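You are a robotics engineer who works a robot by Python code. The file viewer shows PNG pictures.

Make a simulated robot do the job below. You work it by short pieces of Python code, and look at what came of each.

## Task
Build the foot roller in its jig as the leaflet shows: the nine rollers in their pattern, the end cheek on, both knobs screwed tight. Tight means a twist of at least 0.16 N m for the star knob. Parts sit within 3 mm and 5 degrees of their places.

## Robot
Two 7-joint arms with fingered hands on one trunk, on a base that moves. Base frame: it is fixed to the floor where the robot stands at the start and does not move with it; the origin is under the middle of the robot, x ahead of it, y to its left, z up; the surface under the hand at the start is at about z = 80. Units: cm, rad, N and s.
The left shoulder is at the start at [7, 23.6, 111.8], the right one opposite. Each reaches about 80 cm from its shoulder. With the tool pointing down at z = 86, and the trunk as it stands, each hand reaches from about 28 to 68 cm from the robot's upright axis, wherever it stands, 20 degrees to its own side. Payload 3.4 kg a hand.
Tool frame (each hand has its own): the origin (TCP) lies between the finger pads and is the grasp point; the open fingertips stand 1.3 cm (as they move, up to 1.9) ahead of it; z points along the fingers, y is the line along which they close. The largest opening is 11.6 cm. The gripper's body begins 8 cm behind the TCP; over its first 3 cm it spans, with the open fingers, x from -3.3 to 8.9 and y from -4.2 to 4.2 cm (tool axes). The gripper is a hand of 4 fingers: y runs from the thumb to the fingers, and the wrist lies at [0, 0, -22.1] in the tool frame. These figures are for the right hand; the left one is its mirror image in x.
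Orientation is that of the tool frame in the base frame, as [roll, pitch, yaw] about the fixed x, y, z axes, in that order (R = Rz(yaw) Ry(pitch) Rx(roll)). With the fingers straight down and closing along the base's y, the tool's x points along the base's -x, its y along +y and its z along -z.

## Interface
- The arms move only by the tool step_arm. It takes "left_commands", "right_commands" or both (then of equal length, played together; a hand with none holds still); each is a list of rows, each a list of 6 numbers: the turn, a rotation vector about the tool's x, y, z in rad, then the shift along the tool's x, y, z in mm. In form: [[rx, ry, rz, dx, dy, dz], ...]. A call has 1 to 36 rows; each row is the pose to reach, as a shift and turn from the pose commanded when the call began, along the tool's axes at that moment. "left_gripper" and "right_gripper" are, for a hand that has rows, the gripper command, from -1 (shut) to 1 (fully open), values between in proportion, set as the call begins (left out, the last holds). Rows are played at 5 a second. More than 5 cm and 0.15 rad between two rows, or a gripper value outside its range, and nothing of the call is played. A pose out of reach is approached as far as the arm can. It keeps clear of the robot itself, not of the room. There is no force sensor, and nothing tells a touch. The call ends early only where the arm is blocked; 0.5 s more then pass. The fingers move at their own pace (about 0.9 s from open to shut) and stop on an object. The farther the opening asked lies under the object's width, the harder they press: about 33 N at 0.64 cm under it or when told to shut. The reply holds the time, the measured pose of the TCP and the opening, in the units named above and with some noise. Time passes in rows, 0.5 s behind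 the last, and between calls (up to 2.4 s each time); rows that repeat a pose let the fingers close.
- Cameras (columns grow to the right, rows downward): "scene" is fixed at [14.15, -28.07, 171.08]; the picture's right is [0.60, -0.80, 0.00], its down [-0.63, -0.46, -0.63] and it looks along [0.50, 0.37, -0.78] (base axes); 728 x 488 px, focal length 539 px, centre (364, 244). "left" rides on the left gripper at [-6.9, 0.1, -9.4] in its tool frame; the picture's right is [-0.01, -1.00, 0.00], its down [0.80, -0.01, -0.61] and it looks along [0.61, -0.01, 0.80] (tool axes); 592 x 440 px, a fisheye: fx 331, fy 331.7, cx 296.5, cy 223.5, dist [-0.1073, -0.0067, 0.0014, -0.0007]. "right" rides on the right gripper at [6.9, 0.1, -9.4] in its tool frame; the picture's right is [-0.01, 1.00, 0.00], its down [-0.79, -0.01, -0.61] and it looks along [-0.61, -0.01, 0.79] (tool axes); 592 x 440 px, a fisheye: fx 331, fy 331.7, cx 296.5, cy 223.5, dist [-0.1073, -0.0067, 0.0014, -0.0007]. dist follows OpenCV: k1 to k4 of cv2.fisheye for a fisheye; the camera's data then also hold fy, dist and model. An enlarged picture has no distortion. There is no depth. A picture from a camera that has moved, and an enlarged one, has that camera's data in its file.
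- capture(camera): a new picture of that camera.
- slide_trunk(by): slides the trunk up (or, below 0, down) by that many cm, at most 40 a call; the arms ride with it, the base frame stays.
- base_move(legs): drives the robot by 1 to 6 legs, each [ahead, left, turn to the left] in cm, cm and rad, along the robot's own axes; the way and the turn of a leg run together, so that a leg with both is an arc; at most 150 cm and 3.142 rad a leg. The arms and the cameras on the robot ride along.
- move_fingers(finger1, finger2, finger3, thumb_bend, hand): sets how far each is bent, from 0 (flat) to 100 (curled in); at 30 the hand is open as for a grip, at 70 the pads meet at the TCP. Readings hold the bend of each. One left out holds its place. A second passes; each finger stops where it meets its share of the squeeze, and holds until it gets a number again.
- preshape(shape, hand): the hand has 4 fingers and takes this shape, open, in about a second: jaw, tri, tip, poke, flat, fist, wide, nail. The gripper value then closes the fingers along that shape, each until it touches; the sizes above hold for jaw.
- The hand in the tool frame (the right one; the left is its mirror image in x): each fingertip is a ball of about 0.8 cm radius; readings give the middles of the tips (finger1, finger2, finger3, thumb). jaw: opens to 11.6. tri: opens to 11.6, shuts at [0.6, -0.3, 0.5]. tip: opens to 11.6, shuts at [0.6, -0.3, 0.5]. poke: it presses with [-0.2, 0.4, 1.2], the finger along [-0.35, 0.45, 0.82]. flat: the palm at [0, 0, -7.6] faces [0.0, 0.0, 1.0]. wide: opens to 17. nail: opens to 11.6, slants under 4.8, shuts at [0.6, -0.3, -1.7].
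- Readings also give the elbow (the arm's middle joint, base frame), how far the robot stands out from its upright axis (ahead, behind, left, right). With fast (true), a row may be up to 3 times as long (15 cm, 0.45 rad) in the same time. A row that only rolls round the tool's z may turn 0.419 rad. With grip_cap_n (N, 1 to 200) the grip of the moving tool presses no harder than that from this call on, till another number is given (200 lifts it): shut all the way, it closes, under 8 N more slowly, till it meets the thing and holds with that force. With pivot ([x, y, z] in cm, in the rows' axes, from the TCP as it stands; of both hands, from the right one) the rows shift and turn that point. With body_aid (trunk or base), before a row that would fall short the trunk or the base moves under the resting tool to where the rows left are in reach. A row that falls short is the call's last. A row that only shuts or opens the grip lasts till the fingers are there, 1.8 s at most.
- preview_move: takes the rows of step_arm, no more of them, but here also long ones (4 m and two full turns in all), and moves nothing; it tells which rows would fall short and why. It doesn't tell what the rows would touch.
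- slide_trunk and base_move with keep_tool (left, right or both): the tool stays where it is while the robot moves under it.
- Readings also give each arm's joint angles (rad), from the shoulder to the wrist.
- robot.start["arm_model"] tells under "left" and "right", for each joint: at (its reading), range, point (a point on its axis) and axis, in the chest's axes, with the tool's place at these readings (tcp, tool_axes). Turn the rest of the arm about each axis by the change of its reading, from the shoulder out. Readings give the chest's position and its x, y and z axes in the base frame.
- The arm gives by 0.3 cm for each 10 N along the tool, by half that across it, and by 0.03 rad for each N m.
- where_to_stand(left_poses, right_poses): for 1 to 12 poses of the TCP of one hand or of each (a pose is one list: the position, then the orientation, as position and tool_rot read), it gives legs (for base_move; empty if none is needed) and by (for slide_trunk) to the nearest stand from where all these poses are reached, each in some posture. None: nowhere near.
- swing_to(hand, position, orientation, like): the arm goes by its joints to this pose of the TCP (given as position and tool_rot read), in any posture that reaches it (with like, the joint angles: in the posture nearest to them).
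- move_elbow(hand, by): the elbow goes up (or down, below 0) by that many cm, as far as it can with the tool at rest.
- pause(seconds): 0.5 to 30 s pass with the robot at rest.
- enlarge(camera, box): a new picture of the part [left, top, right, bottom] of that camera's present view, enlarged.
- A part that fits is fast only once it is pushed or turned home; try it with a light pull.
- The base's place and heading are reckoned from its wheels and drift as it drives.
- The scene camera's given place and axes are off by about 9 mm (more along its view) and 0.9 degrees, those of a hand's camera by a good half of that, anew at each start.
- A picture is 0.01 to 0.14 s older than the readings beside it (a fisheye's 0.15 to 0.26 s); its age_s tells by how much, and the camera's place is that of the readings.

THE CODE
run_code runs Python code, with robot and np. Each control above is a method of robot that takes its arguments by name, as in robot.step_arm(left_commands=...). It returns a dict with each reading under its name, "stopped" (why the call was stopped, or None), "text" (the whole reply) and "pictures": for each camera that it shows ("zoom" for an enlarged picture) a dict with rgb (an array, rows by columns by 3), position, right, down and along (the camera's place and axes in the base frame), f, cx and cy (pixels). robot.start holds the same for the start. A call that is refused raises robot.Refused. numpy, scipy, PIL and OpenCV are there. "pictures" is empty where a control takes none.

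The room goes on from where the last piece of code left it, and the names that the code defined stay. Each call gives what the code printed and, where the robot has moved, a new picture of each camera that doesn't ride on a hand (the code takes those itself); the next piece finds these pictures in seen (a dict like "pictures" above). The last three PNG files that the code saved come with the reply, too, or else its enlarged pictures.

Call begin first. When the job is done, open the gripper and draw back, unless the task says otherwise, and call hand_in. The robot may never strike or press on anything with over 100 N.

Request:
begin()

```text
The code runs in /workdir/runs/start0.
clock: 0.0
left_position: [41.54, 20.89, 99.01]
left_tool_rot: [3.141, 0.0, 3.14]
left_grip_width: 11.6
left_shape: jaw
left_bend: [30.0, 30.0, 30.0, 30.0]
left_fingertips: [[-1.92, 6.57, 0.53], [1.93, 6.58, 0.42], [1.94, -6.61, 0.57], [-1.87, -6.57, 0.5]]
left_joint angles: [1.295, 0.899, -0.944, 2.018, -1.555, 2.011, -0.503]
left_elbow: [25.62, 43.75, 108.16]
right_position: [39.55, -19.36, 107.42]
right_tool_rot: [-3.14, -0.001, 3.141]
right_grip_width: 11.6
right_shape: jaw
right_bend: [30.0, 30.0, 30.0, 30.0]
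right_fingertips: [[1.93, 6.62, 0.47], [-1.9, 6.58, 0.49], [-1.95, -6.67, 0.56], [1.87, -6.58, 0.51]]
right_joint angles: [1.73, 0.885, -1.168, 1.953, -1.258, 2.011, 2.728]
right_elbow: [25.92, -43.09, 116.24]
trunk travel left (down, up): [-62.5, 31.5]
robot x, y, heading: [-0.12, -0.16, -0.002]
stands out: [51.2, 26.3, 51.0, 50.3]
chest position: [0.37, 0.03, 111.71]
chest axes: [[1.0, 0.0, -0.0026], [0.0, 1.0, 0.0], [0.0026, 0.0, 1.0]]
at 0 s; pictures: scene
```

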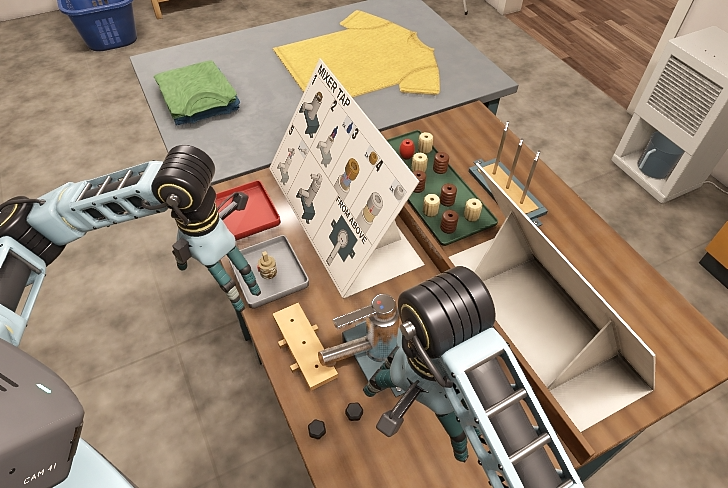

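```python
import numpy as np
from PIL import Image
print(robot.start.keys())
print(robot.start['text'] if 'text' in robot.start else '')
print(robot.start['arm_model'])
r=robot.enlarge(camera='scene',box=[370,100,580,260])
r=robot.enlarge(camera='scene',box=[220,220,440,460])
r=robot.enlarge(camera='scene',box=[250,40,440,310])
```

```text
dict_keys(['stopped', 'text', 'clock', 'left_position', 'left_tool_rot', 'left_grip_width', 'left_shape', 'left_bend', 'left_fingertips', 'left_joint angles', 'left_elbow', 'right_position', 'right_tool_rot', 'right_grip_width', 'right_shape', 'right_bend', 'right_fingertips', 'right_joint angles', 'right_elbow', 'trunk travel left (down, up)', 'robot x, y, heading', 'stands out', 'chest position', 'chest axes', 'pictures', 'arm_model'])
clock: 0.0
left_position: [41.54, 20.89, 99.01]
left_tool_rot: [3.141, 0.0, 3.14]
left_grip_width: 11.6
left_shape: jaw
left_bend: [30.0, 30.0, 30.0, 30.0]
left_fingertips: [[-1.92, 6.57, 0.53], [1.93, 6.58, 0.42], [1.94, -6.61, 0.57], [-1.87, -6.57, 0.5]]
left_joint angles: [1.295, 0.899, -0.944, 2.018, -1.555, 2.011, -0.503]
left_elbow: [25.62, 43.75, 108.16]
right_position: [39.55, -19.36, 107.42]
right_tool_rot: [-3.14, -0.001, 3.141]
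right_grip_width: 11.6
right_shape: jaw
right_bend: [30.0, 30.0, 30.0, 30.0]
right_fingertips: [[1.93, 6.62, 0.47], [-1.9, 6.58, 0.49], [-1.95, -6.67, 0.56], [1.87, -6.58, 0.51]]
right_joint angles: [1.73, 0.885, -1.168, 1.953, -1.258, 2.011, 2.728]
right_elbow: [25.92, -43.09, 116.24]
trunk travel left (down, up): [-62.5, 31.5]
robot x, y, heading: [-0.12, -0.16, -0.002]
stands out: [51.2, 26.3, 51.0, 50.3]
chest position: [0.37, 0.03, 111.71]
chest axes: [[1.0, 0.0, -0.0026], [0.0, 1.0, 0.0], [0.0026, 0.0, 1.0]]
{'left': {'at': [1.29434, 0.89919, -0.94387, 2.01778, -1.55474, 2.01044, -0.503], 'range': [[-1.15192, 2.96706], [-0.40143, 2.56563], [-2.56563, 2.56563], [0.03491, 2.51327], [-2.86234, 2.86234], [-2.00713, 2.00713], [-3.00197, 3.00197]], 'point': [[6.71, 16.91, 0.03], [6.71, 23.6, 0.03], [11.62, 30.03, -1.35], [25.3, 43.57, -3.45], [32.02, 37.27, 0.76], [40.99, 20.91, 9.58], [41.01, 20.91, 4.08]], 'axis': [[0.0, -1.0, 0.0], [0.2705, 0.0, 0.9627], [-0.5991, -0.7828, 0.1683], [0.2231, -0.3651, -0.9039], [-0.4345, 0.7928, -0.4275], [0.8761, 0.4822, 0.0037], [-0.0043, 0.0, 1.0]], 'slides': [False, False, False, False, False, False, False], 'tcp': [41.08, 20.91, -12.56], 'tool_axes': [[-1.0, -0.0001, -0.0043], [-0.0001, 1.0, 0.0], [0.0043, 0.0, -1.0]]}, 'right': {'at': [1.72962, 0.88575, -1.1685, 1.95215, -1.25908, 2.01027, 2.7283], 'range': [[-1.15192, 2.96706], [-0.40143, 2.56563], [-2.56563, 2.56563], [0.03491, 2.51327], [-2.86234, 2.86234], [-2.00713, 2.00713], [-3.00197, 3.00197]], 'point': [[6.71, -16.92, 0.03], [6.71, -23.61, 0.03], [11.83, -29.97, 0.86], [25.62, -43.12, 4.24], [31.48, -36.52, 9.2], [38.95, -19.41, 18.01], [38.97, -19.41, 12.51]], 'axis': [[0.0, -1.0, 0.0], [0.1608, 0.0, -0.987], [0.6245, -0.7744, 0.1017], [-0.4472, -0.2478, 0.8594], [0.3618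, 0.8286, 0.4272], [-0.9157, 0.4018, -0.0038], [0.0043, 0.0002, -1.0]], 'slides': [False, False, False, False, False, False, False], 'tcp': [39.04, -19.41, -4.13], 'tool_axes': [[-1.0, 0.0002, -0.0043], [0.0002, 1.0, 0.0002], [0.0043, 0.0002, -1.0]]}}
at 0 s; pictures: 002_zoom.png, 003_zoom.png, 004_zoom.png
```

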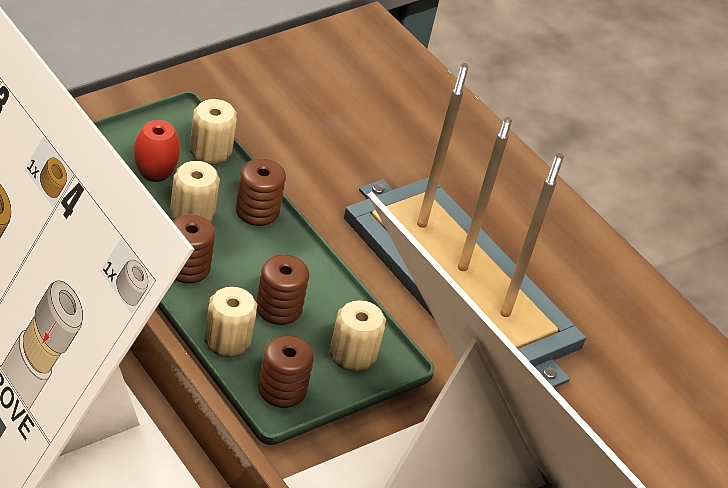

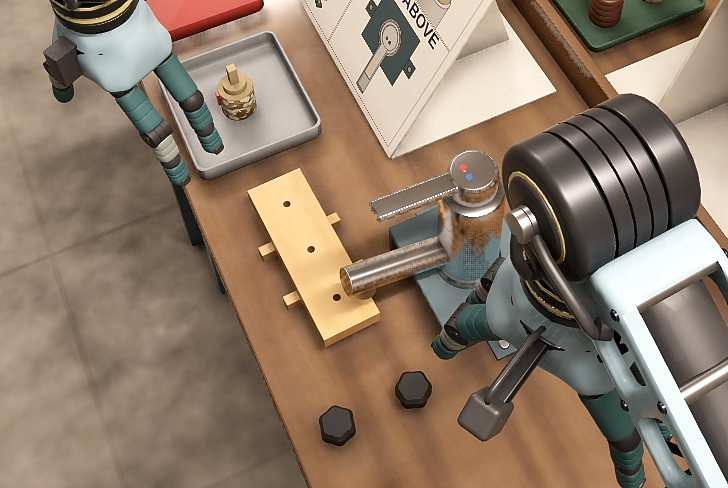

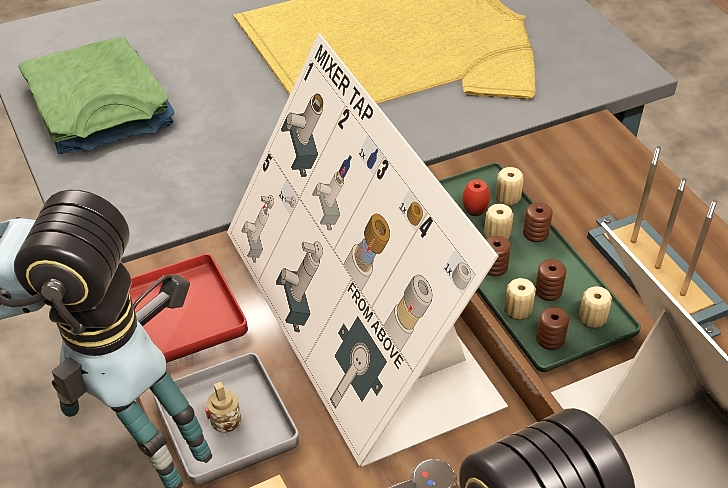

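```python
import cv2, json
from scipy.spatial.transform import Rotation as Rot
def save(p,name):
    Image.fromarray(p['rgb'].astype(np.uint8)).save(name)
L=robot.capture(camera='left'); Rr=robot.capture(camera='right')
print(L['text'])
for k,v in L['pictures']['left'].items():
    if k!='rgb': print(k,v)
for k,v in robot.start['pictures']['scene'].items():
    if k!='rgb': print(k,v)
save(L['pictures']['left'],'l.png'); save(Rr['pictures']['right'],'r.png')
```

```text
taken
position [ 48.56  21.04 108.5 ]
right [ 9.e-03 -1.e+00  9.e-04]
down [-0.7943 -0.0067  0.6075]
along [-0.6075 -0.0062 -0.7943]
f 331.0
cx 296.5
cy 223.5
fy 331.7
dist [-0.1073 -0.0067  0.0014 -0.0007]
model fisheye
age_s 0.2
position [ 14.15 -28.07 171.08]
right [ 0.596 -0.803  0.   ]
down [-0.6264 -0.4649 -0.6258]
along [ 0.5025  0.3729 -0.78  ]
f 538.7
cx 364.0
cy 244.0
age_s 0.118
at 0 s; pictures: l.png, r.png
```

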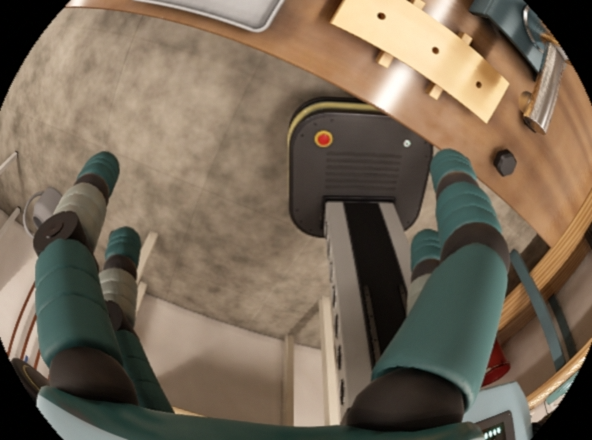

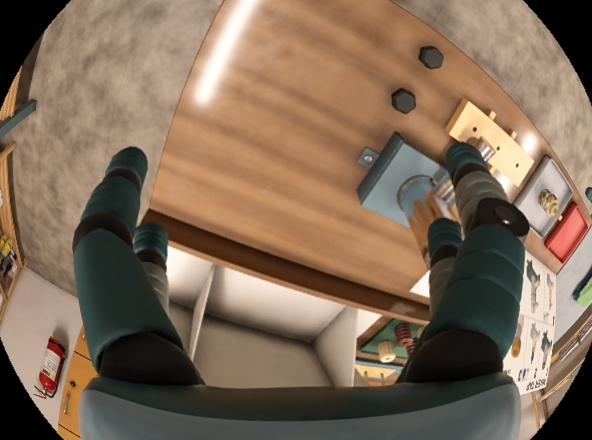

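```python
def ray(p,u,v):
    if p.get('model')=='fisheye':
        x=(u-p['cx'])/p['f']; y=(v-p['cy'])/p['fy']
        td=np.hypot(x,y); k=p['dist']; th=td
        for _ in range(30):
            f=th*(1+k[0]*th**2+k[1]*th**4+k[2]*th**6+k[3]*th**8)-td
            df=1+3*k[0]*th**2+5*k[1]*th**4+7*k[2]*th**6+9*k[3]*th**8
            th-=f/df
        s=np.sin(th)/td if td>1e-9 else 1
        d=np.array(p['right'])*x*s+np.array(p['down'])*y*s+np.array(p['along'])*np.cos(th)
    else:
        d=np.array(p['right'])*(u-p['cx'])/p['f']+np.array(p['down'])*(v-p['cy'])/p.get('fy',p['f'])+np.array(p['along'])
    return np.array(p['position'],float),d/np.linalg.norm(d)
def onz(p,u,v,z):
    o,d=ray(p,u,v); return o+d*(z-o[2])/d[2]
def proj(p,X):
    X=np.array(X,float)-np.array(p['position'])
    x,y,z=X@np.array(p['right']),X@np.array(p['down']),X@np.array(p['along'])
    if p.get('model')=='fisheye':
        r=np.hypot(x,y); th=np.arctan2(r,z); k=p['dist']
        td=th*(1+k[0]*th**2+k[1]*th**4+k[2]*th**6+k[3]*th**8)
        return np.array([p['cx']+p['f']*td*x/max(r,1e-9),p['cy']+p['fy']*td*y/max(r,1e-9)])
    return np.array([p['cx']+p['f']*x/z,p['cy']+p.get('fy',p['f'])*y/z])
def tri(rays):
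    A=np.zeros((3,3));b=np.zeros(3)
    for o,d in rays:
        M=np.eye(3)-np.outer(d,d);A+=M;b+=M@o
    X=np.linalg.solve(A,b)
    return X,[float(np.linalg.norm(np.cross(X-o,d))) for o,d in rays]
np.set_printoptions(precision=2,suppress=True,linewidth=150)
S0=robot.start['pictures']['scene']
for n,(u,v,z) in dict(far_left=(480,101,80),far_right=(728,380,80),right_edge=(600,453,80),near1=(243,315,80),near2=(314,488,80),
  jigL=(472,167,81),jigR=(547,211,81),rod1=(492,175,82),rod2=(504,189,82),rod3=(516,203,82),tray1=(425,131,81),tray2=(496,222,81),tray3=(447,245,81),
  knob1=(317,428,82),knob2=(354,410,82),cheek1=(273,313,82.5),cheek2=(299,303,82.5),cheek3=(336,377,82.5),cheek4=(311,386,82.5),
  div=(590,455,83),tap=(383,345,81),leafb1=(582,430,80),leafb2=(655,390,80),grey1=(517,90,75),grey2=(131,55,75),cooler=(613,165,0),cooler2=(662,205,0),orange=(700,262,0),leafm=(343,297,80),leafm2=(425,265,80)).items():
    print(n,onz(S0,u,v,z))
```

```text
far_left [132.42  19.91  80.  ]
far_right [ 86.69 -55.94  80.  ]
right_edge [ 60.51 -42.25  80.  ]
near1 [44.36 23.89 80.  ]
near2 [28.15 -7.78 80.  ]
jigL [106.97   8.24  81.  ]
jigR [104.43 -12.45  81.  ]
rod1 [106.35   2.69  82.  ]
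rod2 [103.88  -1.74  82.  ]
rod3 [101.52  -5.97  82.  ]
tray1 [111.54  24.62  81.  ]
tray2 [94.64 -4.77 81.  ]
tray3 [82.55  0.56 81.  ]
knob1 [35.35 -2.6  82.  ]
knob2 [41.47 -5.68 82.  ]
cheek1 [47.27 18.17 82.5 ]
cheek2 [51.94 15.66 82.5 ]
cheek3 [44.19  0.35 82.5 ]
cheek4 [40.28  2.8  82.5 ]
div [ 57.73 -40.62  83.  ]
tap [54.91 -2.23 81.  ]
leafb1 [ 62.38 -38.36  80.  ]
leafb2 [ 76.94 -45.99  80.  ]
grey1 [150.15  16.32  75.  ]
grey2 [ 93.78 123.36  75.  ]
cooler [230.38 -10.69   0.  ]
cooler2 [218.49 -36.84   0.  ]
orange [196.42 -58.72   0.  ]
leafm [59.35 10.73 80.  ]
leafm2 [75.92  1.81 80.  ]
at 0 s; pictures: none, as the robot has not moved
```

```python
import time
ST={'r':robot.start}
def upd(r):
    if 'left_position' in r: ST['r']=r
    if r.get('stopped'): print('STOPPED:',r['stopped'])
    return r
def pose(h):
    r=ST['r']; return np.array(r[h+'_position'],float),Rot.from_euler('xyz',r[h+'_tool_rot'])
def rd():
    return upd(robot.pause(seconds=0.5))
def show(h=None):
    r=ST['r']
    for k in ([h] if h else ['left','right']):
        print(k,np.array(r[k+'_position']),np.round(r[k+'_tool_rot'],3).tolist(),'w',r[k+'_grip_width'],'q',r[k+'_joint angles'],'elb',r[k+'_elbow'])
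    print('base',r['robot x, y, heading'],'chest',r['chest position'],'t',r['clock'])
rs=[robot.pause(seconds=0.5) for i in range(6)]
for r in rs: print(r['left_position'],r['left_tool_rot'],r['right_position'],r['right_tool_rot'],r['robot x, y, heading'],r['clock'])
upd(rs[-1])
r=robot.enlarge(camera='scene',box=[255,290,375,400])
r=robot.enlarge(camera='scene',box=[290,385,380,450])
r=robot.enlarge(camera='scene',box=[470,110,570,220])
```

```text
[41.51, 20.9, 99.06] [3.141, 0.0, 3.14] [39.53, -19.34, 107.38] [-3.14, -0.001, 3.141] [-0.12, -0.16, -0.002] 0.5
[41.55, 20.85, 99.01] [3.141, 0.0, 3.14] [39.57, -19.39, 107.42] [-3.14, -0.001, 3.141] [-0.12, -0.16, -0.002] 1.0
[41.54, 20.85, 99.01] [3.141, 0.0, 3.14] [39.57, -19.39, 107.43] [-3.14, -0.001, 3.141] [-0.12, -0.16, -0.002] 1.5
[41.54, 20.85, 99.01] [3.141, 0.0, 3.14] [39.57, -19.39, 107.43] [-3.14, -0.001, 3.141] [-0.12, -0.16, -0.002] 2.0
[41.54, 20.85, 99.01] [3.141, 0.0, 3.14] [39.57, -19.39, 107.43] [-3.14, -0.001, 3.141] [-0.12, -0.16, -0.002] 2.5
[41.54, 20.85, 99.01] [3.141, 0.0, 3.14] [39.57, -19.39, 107.43] [-3.14, -0.001, 3.141] [-0.12, -0.16, -0.002] 3.1
at 3 s; pictures: scene, 013_zoom.png, 014_zoom.png, 015_zoom.png
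```

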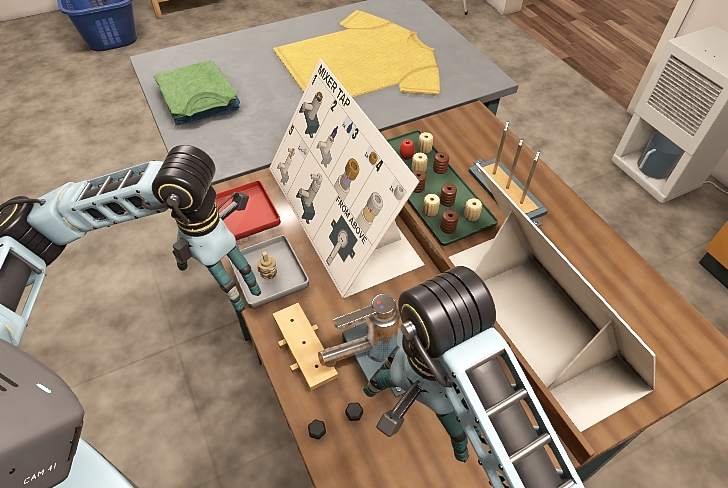

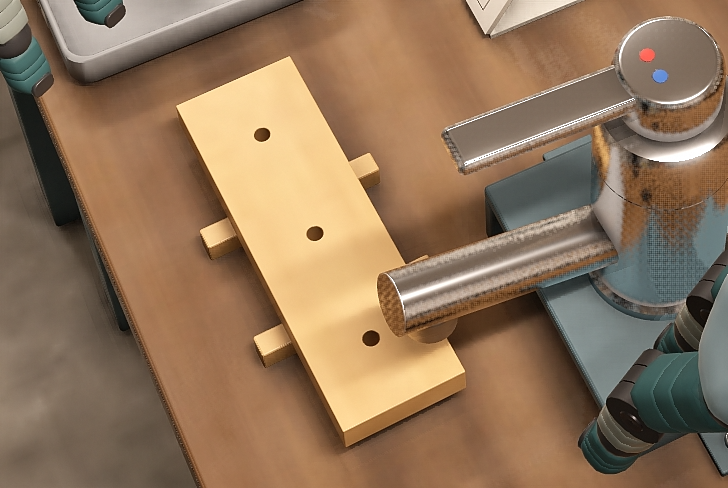

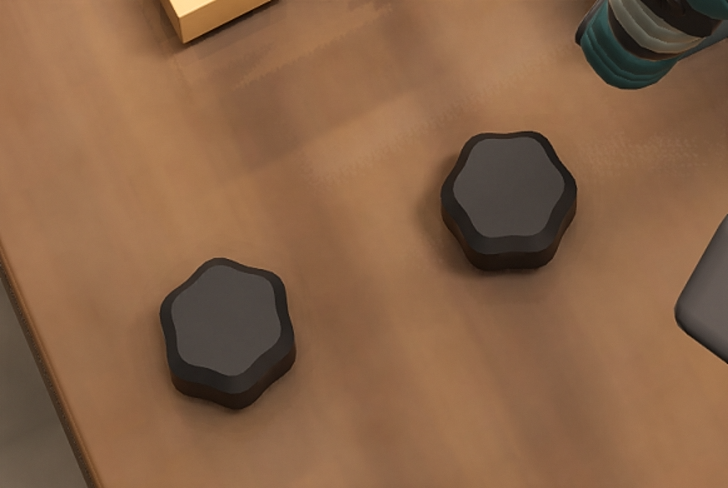

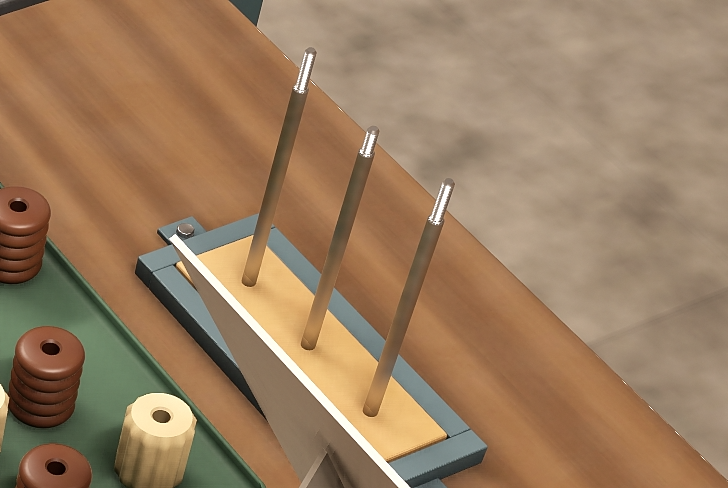

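```python
def rows_to(h,p,R,step=3.0,rstep=0.12,n=None,frm=None):
    p0,R0=frm if frm is not None else pose(h)
    if p is None: p=p0
    if R is None: R=R0
    d=R0.inv().apply(np.array(p,float)-p0); rv=(R0.inv()*R).as_rotvec()
    if n is None: n=max(1,int(np.ceil(max(np.linalg.norm(d)/step,np.linalg.norm(rv)/rstep))))
    return [list(map(float,np.r_[rv*(i/n),d*10*(i/n)])) for i in range(1,n+1)]
def move(h,p=None,R=None,step=3.0,rstep=0.12,g=None,hold=0,**kw):
    for it in range(6):
        rows=rows_to(h,p,R,step,rstep)
        last=len(rows)+hold<=36
        rows=rows+[rows[-1]]*hold if last else rows[:30]
        a={h+'_commands':rows}
        if g is not None: a[h+'_gripper']=g
        r=upd(robot.step_arm(**a,**kw))
        if last or r.get('stopped'): return r
def rel(h,d=(0,0,0),rv=(0,0,0),n=None,step=1.0,g=None,hold=0,**kw):
    # shift d in base axes (cm), turn rv in tool axes; relative to the commanded pose
    p0,R0=pose(h); dd=R0.inv().apply(np.array(d,float)); rv=np.array(rv,float)
    if n is None: n=max(1,int(np.ceil(max(np.linalg.norm(dd)/step,np.linalg.norm(rv)/0.12))))
    rows=[list(map(float,np.r_[rv*(i/n),dd*10*(i/n)])) for i in range(1,n+1)]
    rows+= [rows[-1]]*hold
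    a={h+'_commands':rows}
    if g is not None: a[h+'_gripper']=g
    return upd(robot.step_arm(**a,**kw))
def grip(h,g,n=1,**kw):
    return upd(robot.step_arm(**{h+'_commands':[[0]*6]*n,h+'_gripper':g},**kw))
def cap(c,name=None):
    p=robot.capture(camera=c)['pictures'][c]
    if name: save(p,name)
    return p
def zoom(c,box,name=None):
    p=robot.enlarge(camera=c,box=[int(round(b)) for b in box])['pictures']['zoom']
    if name: save(p,name)
    return p
def down(yaw): return Rot.from_euler('xyz',[np.pi,0,np.pi+yaw])
r=move('left',[38,21,112]); print(r['text'])
r=move('right',[38,-21,112])
r=upd(robot.base_move(legs=[[-8,0,0],[0,0,-0.47]])); print(r['text'])
```

```text
clock: 5.4
left_position: [37.92, 21.17, 112.08]
left_tool_rot: [3.141, 0.0, 3.14]
left_grip_width: 11.6
left_shape: jaw
left_bend: [30.0, 30.0, 30.0, 30.0]
left_fingertips: [[-1.92, 6.57, 0.53], [1.93, 6.58, 0.42], [1.94, -6.61, 0.57], [-1.87, -6.57, 0.5]]
left_joint angles: [1.995, 0.939, -1.325, 1.909, -1.1, 2.018, -0.459]
left_elbow: [23.7, 44.1, 120.01]
right_position: [39.57, -19.39, 107.43]
right_tool_rot: [-3.14, -0.001, 3.141]
right_grip_width: 11.6
right_shape: jaw
right_bend: [30.0, 30.0, 30.0, 30.0]
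right_fingertips: [[1.93, 6.62, 0.47], [-1.9, 6.58, 0.49], [-1.95, -6.67, 0.56], [1.87, -6.58, 0.51]]
right_joint angles: [1.724, 0.885, -1.164, 1.951, -1.262, 2.012, 2.728]
right_elbow: [25.92, -43.09, 116.24]
left joints allow a turn about the tool's z of: [2.443, -3.665]
trunk travel left (down, up): [-62.5, 31.5]
robot x, y, heading: [-0.12, -0.16, -0.002]
stands out: [47.5, 26.3, 51.0, 50.3]
chest position: [0.18, 0.09, 111.97]
chest axes: [[1.0, 0.0, -0.0025], [0.0, 1.0, -0.0001], [0.0025, 0.0001, 1.0]]
clock: 9.5
left_position: [35.63, 1.27, 112.18]
left_tool_rot: [3.14, -0.002, 2.667]
left_grip_width: 11.6
left_shape: jaw
left_bend: [30.0, 30.0, 30.0, 30.0]
left_fingertips: [[-1.92, 6.57, 0.53], [1.93, 6.58, 0.42], [1.94, -6.61, 0.57], [-1.87, -6.57, 0.5]]
left_joint angles: [1.997, 0.935, -1.325, 1.906, -1.098, 2.019, -0.459]
left_elbow: [33.2, 28.29, 120.05]
right_position: [16.23, -35.96, 112.13]
right_tool_rot: [-3.141, -0.001, 2.665]
right_grip_width: 11.6
right_shape: jaw
right_bend: [30.0, 30.0, 30.0, 30.0]
right_fingertips: [[1.93, 6.62, 0.47], [-1.9, 6.58, 0.49], [-1.95, -6.67, 0.56], [1.87, -6.58, 0.51]]
right_joint angles: [1.991, 0.934, -1.321, 1.906, -1.101, 2.018, 2.686]
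right_elbow: [-7.16, -49.66, 119.8]
trunk travel left (down, up): [-62.5, 31.5]
robot x, y, heading: [-8.01, 0.33, -0.471]
stands out: [47.5, 26.3, 51.0, 50.8]
chest position: [-7.65, -0.05, 111.91]
chest axes: [[0.8889, -0.4582, -0.0023], [0.4582, 0.8889, -0.0003], [0.0022, -0.0008, 1.0]]
at 10 s; pictures: scene
```

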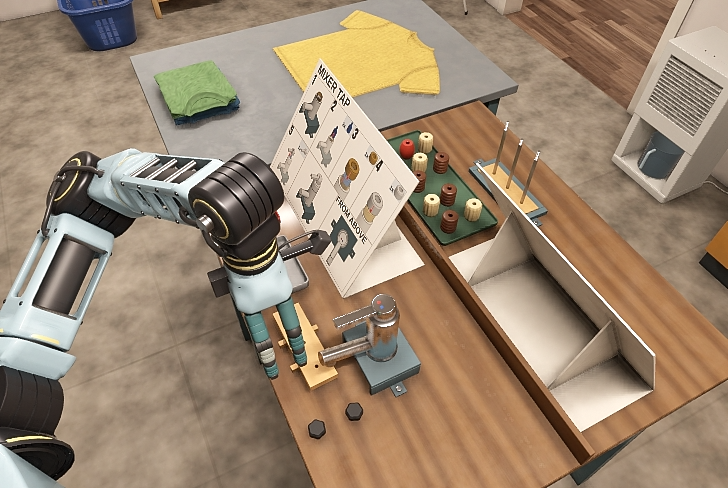

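```python
def tilt(yaw,t): return Rot.from_euler('z',yaw)*Rot.from_euler('y',-t)*down(0)
def up180(p,name): Image.fromarray(p['rgb'].astype(np.uint8)[::-1,::-1]).resize((1184,880),Image.LANCZOS).save(name)
r=move('right',[18,-42,116],tilt(-0.47,0.45))
show('right')
V1=cap('right'); up180(V1,'v1.png')
r=move('right',[15,-46,116],tilt(-1.3,0.45))
show('right')
V2=cap('right'); up180(V2,'v2.png')
r=move('right',[8,-48,116],tilt(-2.1,0.3))
show('right')
V3=cap('right'); up180(V3,'v3.png')
```

```text
right [ 18.2  -42.09 116.15] [-3.138, 0.451, 2.676] w 11.6 q [2.164, 1.14, -1.382, 2.037, -1.368, 1.824, 2.491] elb [-13.11, -49.86, 120.17]
base [-8.01, 0.33, -0.469] chest [-7.61, -0.16, 111.99] t 10.9
right [ 15.55 -45.72 116.  ] [-3.141, 0.441, 1.98] w 11.6 q [2.953, 0.922, -2.34, 1.991, -1.203, 1.679, 3.018] elb [-17.37, -44.89, 129.48]
base [-8.01, 0.33, -0.471] chest [-7.66, -0.11, 111.91] t 12.9
right [ 15.48 -45.54 115.85] [-3.141, 0.443, 1.98] w 11.6 q [2.953, 0.923, -2.34, 1.993, -1.204, 1.681, 3.018] elb [-17.24, -45.13, 129.22]
base [-8.01, 0.33, -0.471] chest [-7.76, -0.2, 111.9] t 13.2
at 13 s; pictures: scene, v1.png, v2.png, v3.png
```

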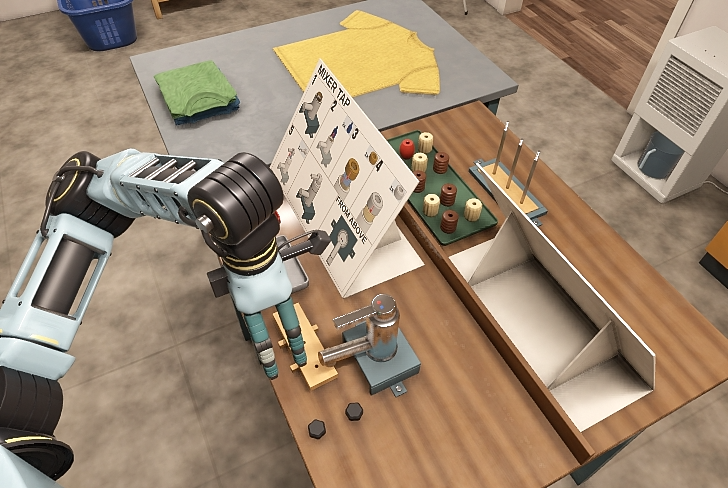

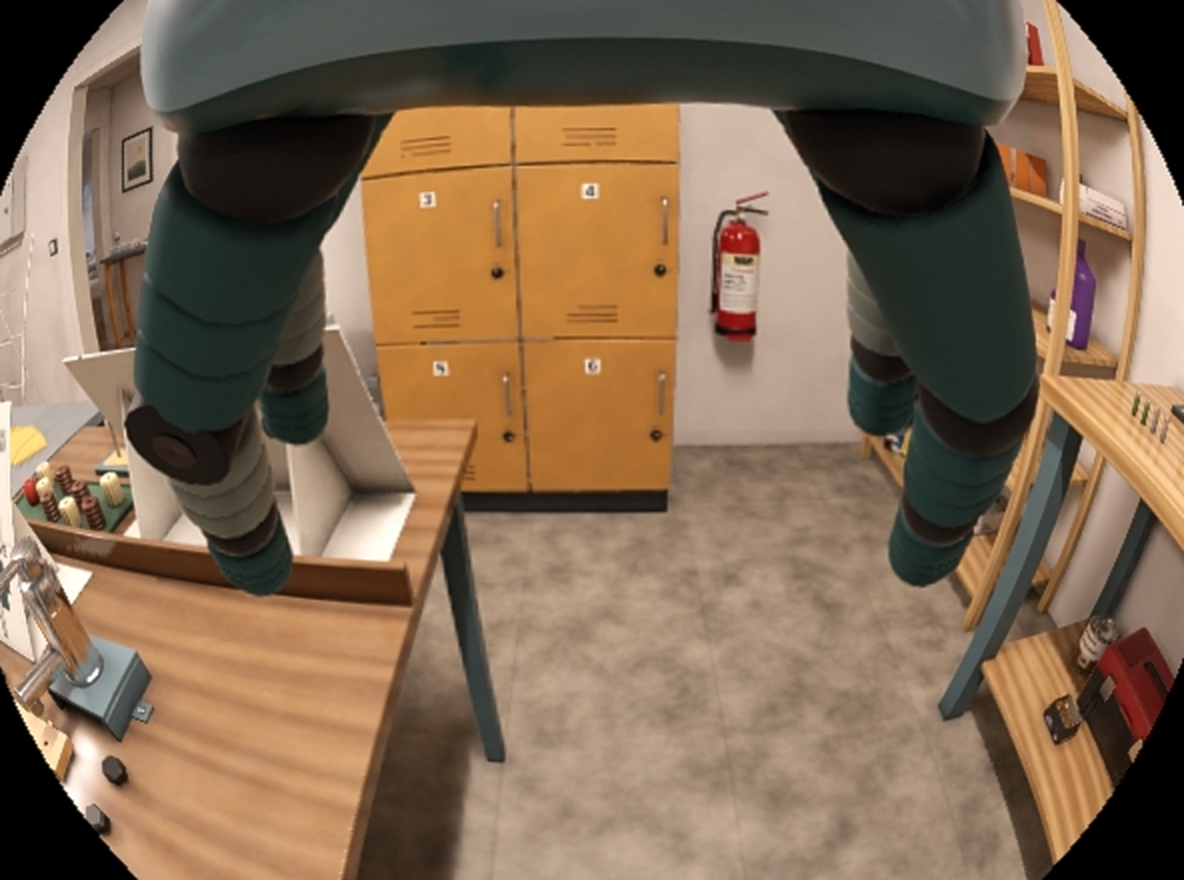

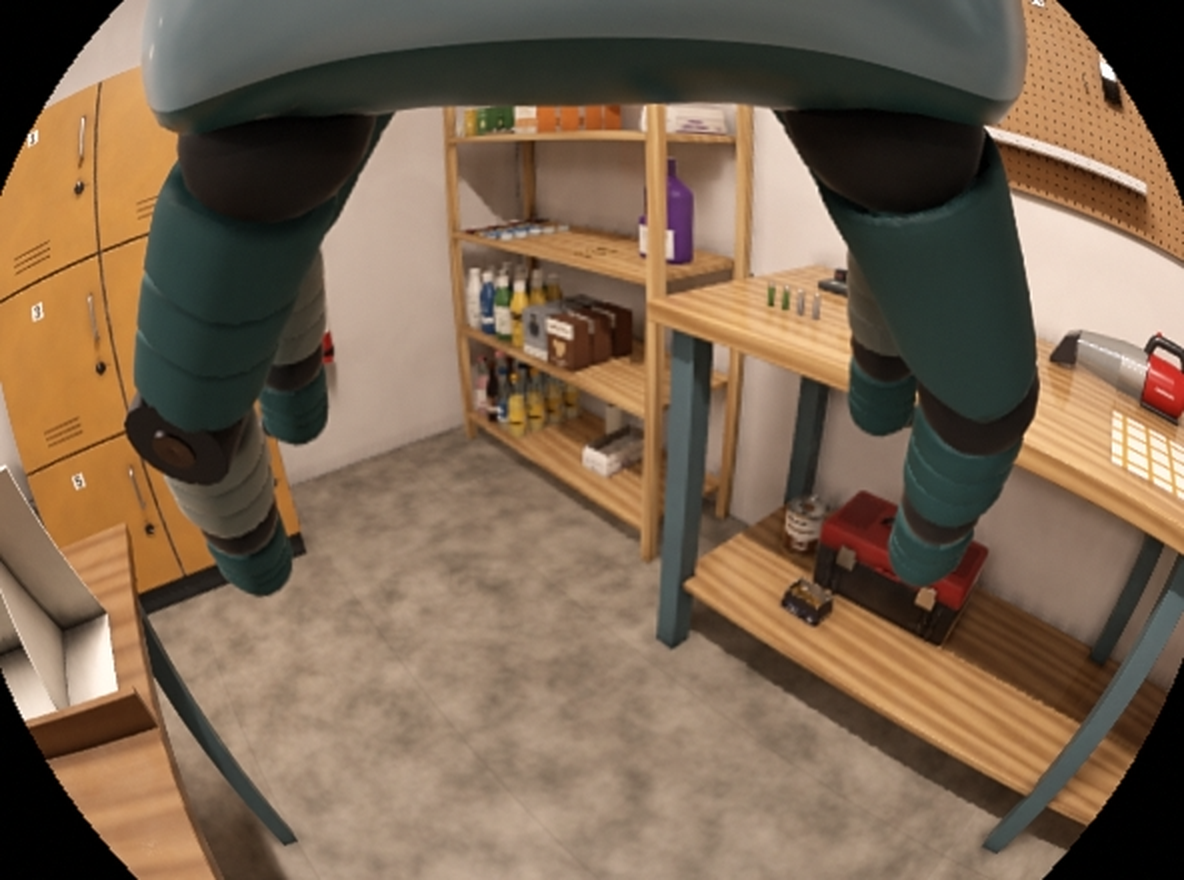

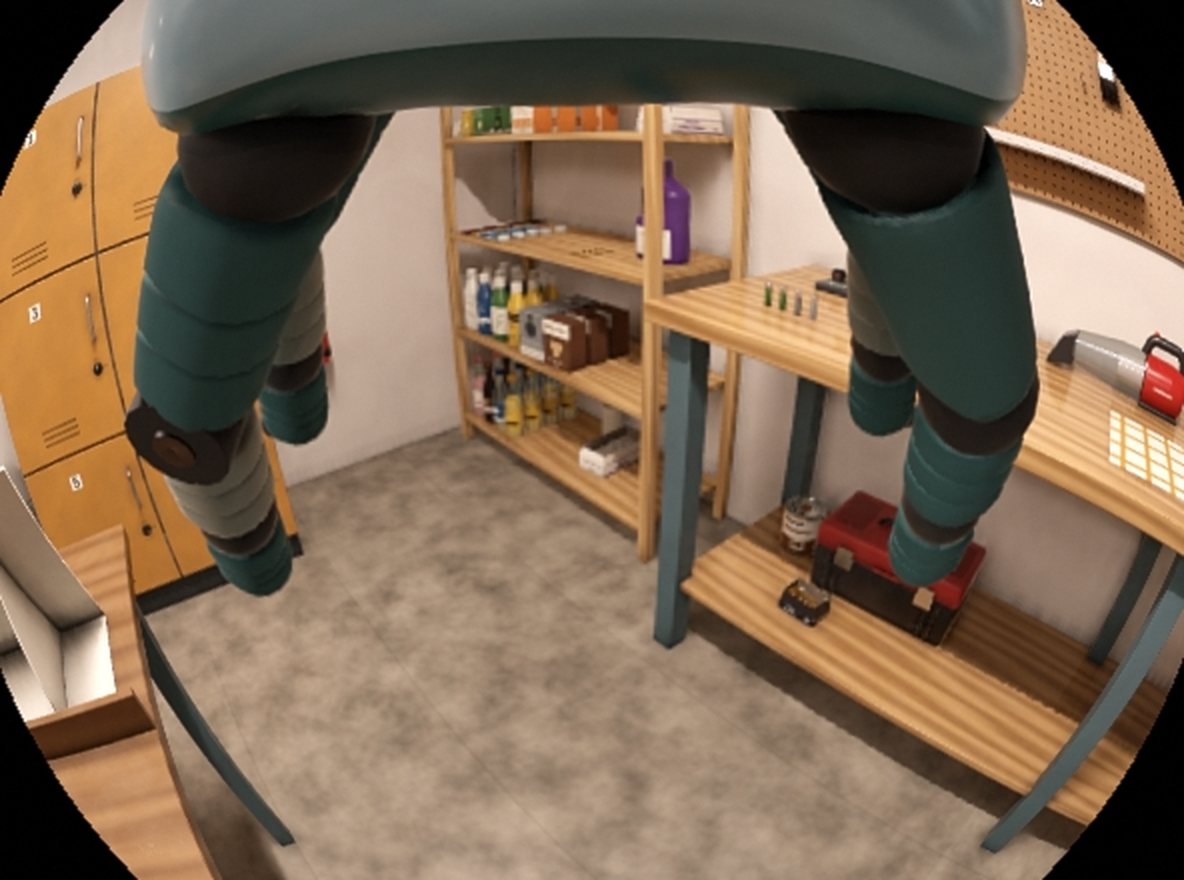

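```python
A0=-0.472
def nt(X): 
    c,s=np.cos(A0),np.sin(A0); return np.array([X[0]*c+X[1]*s,-X[0]*s+X[1]*c,X[2] if len(X)>2 else 0])
def xy(n,t,z=0):
    c,s=np.cos(A0),np.sin(A0); return np.array([n*c-t*s,n*s+t*c,z])
def u180(u,v): return 591.5-u/2,439.5-v/2
for n,(P,u,v,z) in dict(locker_r=(V1,668,511,0),locker_m=(V1,470,511,0),wall=(V1,760,445,0),shelf_far=(V1,866,458,0),shelf_near=(V1,970,630,0),wb_leg=(V1,945,718,0),benchleg=(V1,495,763,0),
   bcorner=(V1,476,421,80),bedge=(V1,345,878,80),wbtop=(V1,1042,378,90),
   wb_leg2=(V2,670,646,0),wb_leg3=(V2,992,852,0),shelf2=(V2,650,560,0),shelf3=(V2,472,438,0),locker2=(V2,305,552,0),wbtop2=(V2,650,301,90),wbtop3=(V2,1183,505,90)).items():
    print(n,nt(onz(P,*u180(u,v),z)))
for n,(u,v,z) in dict(far_left=(480,101,80),far2=(728,340,80),near1=(243,315,80),near2=(314,488,80),redge=(600,453,80),redge2=(728,380,80),cooler=(613,165,0),cooler2=(662,205,0),locker=(700,262,0),locker2=(728,290,0)).items():
    print(n,nt(onz(S0,u,v,z)))
print(nt(np.array([-8,0.33,0])))
```

```text
locker_r [207.83 -55.48   0.  ]
locker_m [207.68  10.83   0.  ]
wall [254.42 -98.32   0.  ]
shelf_far [ 242.31 -142.41    0.  ]
shelf_near [ 136.97 -140.84   -0.  ]
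wb_leg [ 106.51 -118.44    0.  ]
benchleg [105.72  -8.38   0.  ]
bcorner [111.23 -12.57  80.  ]
bedge [ 39.75 -12.23  80.  ]
wbtop [ 108.35 -108.25   90.  ]
wb_leg2 [ 102.94 -116.94    0.  ]
wb_leg3 [  -4.82 -115.59    0.  ]
shelf2 [ 132.2  -138.08    0.  ]
shelf3 [ 232.6  -138.14    0.  ]
locker2 [201.65 -54.3    0.  ]
wbtop2 [ 103.76 -105.03   90.  ]
wbtop3 [   5.39 -112.67   90.  ]
far_left [108.89  77.94  80.  ]
far2 [109.31  -4.68  80.  ]
near1 [28.65 41.44 80.  ]
near2 [28.61  5.87 80.  ]
redge [ 73.1  -10.12  80.  ]
redge2 [102.65 -10.41  80.  ]
cooler [210.05  95.22   0.  ]
cooler2 [211.35  66.53   0.  ]
locker [201.64  37.01   0.  ]
locker2 [200.63  22.64   0.  ]
[-7.28 -3.34  0.  ]
at 13 s; pictures: none, as the robot has not moved
```

```python
r=move('right',[16,-38,112],down(-0.47)); show('right')
ims=[]
for sh in ['jaw','tri','tip','nail']:
    r=upd(robot.preshape(shape=sh,hand='right'))
    for g in [0.2,-0.2,-0.45,-0.7]:
        r=grip('right',g,n=2)
        print(sh,g,r['right_grip_width'],r['right_bend'],r['right_fingertips'])
        if g==-0.45: ims.append(cap('right')['rgb'])
Image.fromarray(np.vstack([np.hstack(ims[:2]),np.hstack(ims[2:])]).astype(np.uint8)).save('sh.png')
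r=upd(robot.preshape(shape='jaw',hand='right'))
```

```text
right [ 16.15 -38.29 112.  ] [-3.142, -0.003, 2.667] w 11.6 q [2.583, 0.935, -2.042, 1.885, -0.922, 1.766, 2.443] elb [-12.08, -47.54, 126.58]
base [-8.01, 0.33, -0.469] chest [-7.51, -0.14, 111.69] t 15.1
jaw 0.2 6.97 [46.0, 46.0, 46.0, 46.0] [[1.97, 4.28, 0.41], [-1.94, 4.27, 0.39], [-1.87, -4.34, 0.42], [1.89, -4.31, 0.5]]
jaw -0.2 4.58 [55.0, 55.0, 55.0, 54.0] [[1.89, 2.96, 0.53], [-1.93, 2.96, 0.51], [-1.95, -3.04, 0.55], [1.8, -3.11, 0.45]]
jaw -0.45 3.22 [60.0, 60.0, 60.0, 59.0] [[1.85, 2.31, 0.36], [-1.89, 2.4, 0.39], [-1.87, -2.28, 0.35], [1.87, -2.39, 0.39]]
jaw -0.7 1.61 [64.0, 64.0, 64.0, 64.0] [[1.89, 1.61, 0.55], [-1.96, 1.61, 0.5], [-1.87, -1.59, 0.5], [1.92, -1.76, 0.44]]
tri 0.2 6.96 [46.0, 46.0, 46.0, 46.0] [[1.9, 4.19, 0.5], [-1.9, 4.23, 0.52], [-1.88, -4.29, 0.52], [1.93, -4.29, 0.51]]
tri -0.2 4.52 [54.0, 54.0, 54.0, 54.0] [[1.9, 3.11, 0.54], [-1.96, 3.07, 0.59], [-1.9, -3.14, 0.52], [1.88, -3.04, 0.44]]
tri -0.45 3.16 [60.0, 60.0, 60.0, 59.0] [[1.93, 2.32, 0.35], [-1.87, 2.29, 0.31], [-1.9, -2.31, 0.37], [1.9, -2.34, 0.38]]
tri -0.7 1.84 [65.0, 65.0, 65.0, 63.0] [[1.87, 1.52, 0.44], [-1.8, 1.59, 0.39], [-1.97, -1.46, 0.36], [1.89, -1.72, 0.37]]
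tip 0.2 7.04 [46.0, 46.0, 46.0, 45.0] [[1.9, 4.23, 0.5], [-1.89, 4.29, 0.44], [-1.91, -4.17, 0.45], [1.86, -4.28, 0.53]]
tip -0.2 4.53 [54.0, 54.0, 54.0, 54.0] [[1.97, 3.14, 0.44], [-1.93, 3.08, 0.52], [-1.82, -2.98, 0.52], [1.93, -3.06, 0.49]]
tip -0.45 3.21 [59.0, 60.0, 59.0, 59.0] [[1.84, 2.37, 0.36], [-1.91, 2.27, 0.43], [-1.83, -2.47, 0.32], [1.98, -2.38, 0.42]]
tip -0.7 1.8 [65.0, 66.0, 65.0, 63.0] [[1.9, 1.47, 0.41], [-1.93, 1.44, 0.34], [-1.95, -1.45, 0.4], [1.88, -1.69, 0.39]]
nail 0.2 6.96 [46.0, 47.0, 46.0, 48.0] [[1.91, 4.18, 0.31], [-1.82, 4.26, 0.15], [-1.86, -4.17, 0.35], [1.98, -4.32, 0.19]]
nail -0.2 4.53 [59.0, 59.0, 59.0, 48.0] [[1.89, 2.76, -1.38], [-1.92, 2.8, -1.36], [-1.96, -2.76, -1.38], [1.95, -2.76, -1.33]]
nail -0.45 3.17 [63.0, 63.0, 63.0, 48.0] [[1.86, 2.42, -1.77], [-1.96, 2.45, -1.66], [-1.92, -2.44, -1.79], [1.87, -2.4, -1.73]]
nail -0.7 1.76 [70.0, 70.0, 70.0, 48.0] [[1.97, 1.62, -1.82], [-1.92, 1.54, -1.77], [-1.79, -1.57, -1.81], [1.96, -1.72, -1.79]]
at 42 s; pictures: scene, sh.png
```

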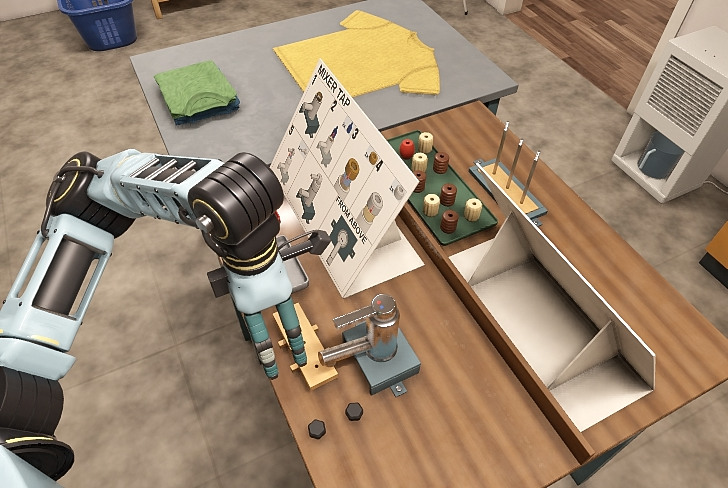

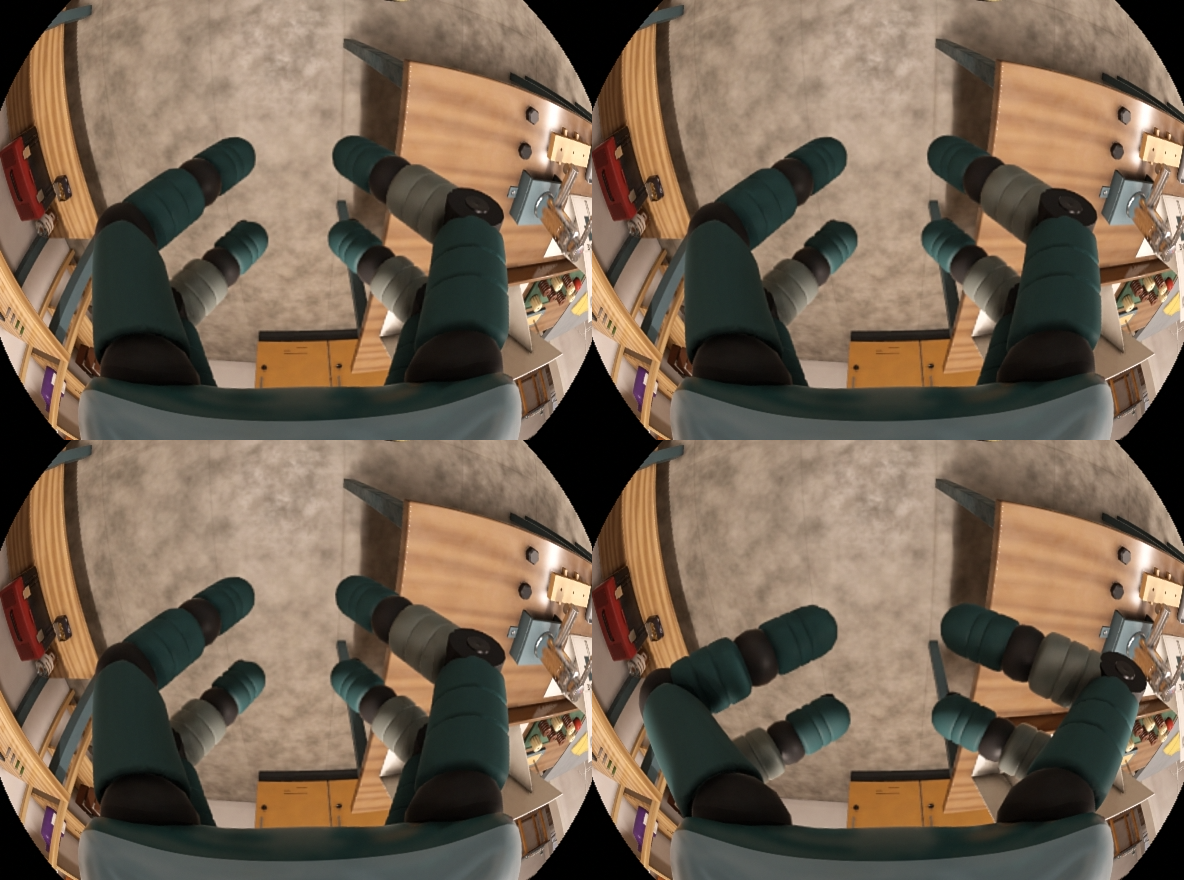

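```python
r=upd(robot.base_move(legs=[[3,17,0]])); show()
def D(yaw=0,pitch=0,roll=0): # tool down in the bench frame, yaw about the vertical; pitch>0 tips the fingers to +n, roll>0 to +t
    return Rot.from_euler('z',A0)*Rot.from_euler('y',-pitch)*Rot.from_euler('x',roll)*down(yaw)
def P(n,t,z): return xy(n,t,z)
r=move('left',P(30,48,114),D(0)); 
CAL={'left':[],'right':[]}
def calview(h,p,R,name=None):
    r=move(h,p,R); r=rd()
    pic=cap(h); pp,RR=pose(h)
    CAL[h].append((pic,pp,RR)); 
    print(nt(pp),'err',np.linalg.norm(pp-p).round(2),np.linalg.norm((RR.inv()*R).as_rotvec()).round(3),r[h+'_joint angles'])
    return pic
calview('right',P(30,10,106),D(0))
calview('right',P(32,4,104),D(0.8))
calview('right',P(36,4,104),D(1.57))
calview('right',P(42,8,106),D(2.4))
calview('right',P(42,14,108),D(3.14))
calview('right',P(40,8,106),D(2.2,-0.3,0))
calview('right',P(36,4,106),D(1.57,0,-0.35))
calview('right',P(34,6,104),D(0.8,0,0.3))
calview('right',P(28,10,104),D(0,-0.4,0))
def mosaic(pics,name,cols=3,scale=1):
    ims=[p['rgb'].astype(np.uint8) for p in pics]
    H=max(i.shape[0] for i in ims);W=max(i.shape[1] for i in ims)
    rows=(len(ims)+cols-1)//cols
    M=np.zeros((rows*H,cols*W,3),np.uint8)
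    for k,i in enumerate(ims): M[(k//cols)*H:(k//cols)*H+i.shape[0],(k%cols)*W:(k%cols)*W+i.shape[1]]=i
    im=Image.fromarray(M)
    if scale!=1: im=im.resize((int(im.width*scale),int(im.height*scale)),Image.LANCZOS)
    im.save(name)
mosaic([c[0] for c in CAL['right']],'m.png')
```

```text
left [ 46.25  15.26 112.2 ] [-3.139, -0.001, 2.67] w 11.6 q [1.997, 0.935, -1.323, 1.902, -1.098, 2.021, -0.461] elb [43.58, 42.07, 120.15]
right [ 26.72 -24.33 111.89] [3.14, -0.003, 2.667] w 11.59 q [2.583, 0.934, -2.044, 1.883, -0.922, 1.766, 2.445] elb [-1.58, -33.61, 126.51]
base [2.62, 13.94, -0.473] chest [2.89, 13.66, 111.84] t 43.9
[ 29.92   9.97 105.69] err 0.32 0.004 [2.473, 0.414, -1.911, 1.957, -0.78, 1.384, 2.89]
[ 31.98   4.09 104.26] err 0.27 0.006 [2.313, 0.646, -1.85, 2.035, -0.963, 1.497, 2.053]
[ 36.01   3.81 104.15] err 0.24 0.006 [2.175, 0.621, -1.772, 1.899, -1.066, 1.571, 1.223]
[ 42.04   7.92 106.06] err 0.11 0.004 [2.058, 0.396, -1.676, 1.52, -1.126, 1.679, 0.295]
[ 42.09  14.22 107.93] err 0.25 0.007 [2.012, 0.183, -1.562, 1.323, -1.173, 1.751, -0.391]
[ 40.2    8.06 105.97] err 0.21 0.006 [1.995, 0.311, -1.691, 1.311, -0.929, 1.841, 0.417]
[ 35.84   3.9  105.97] err 0.2 0.009 [2.278, 0.337, -1.868, 1.728, -1.028, 1.792, 1.239]
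[ 34.     5.84 104.1 ] err 0.19 0.004 [2.286, 0.792, -1.892, 2.059, -0.925, 1.255, 1.92]
[ 28.02  10.17 103.91] err 0.19 0.01 [2.323, 0.346, -1.988, 1.773, -0.529, 1.515, 2.723]
at 69 s; pictures: scene, m.png
```

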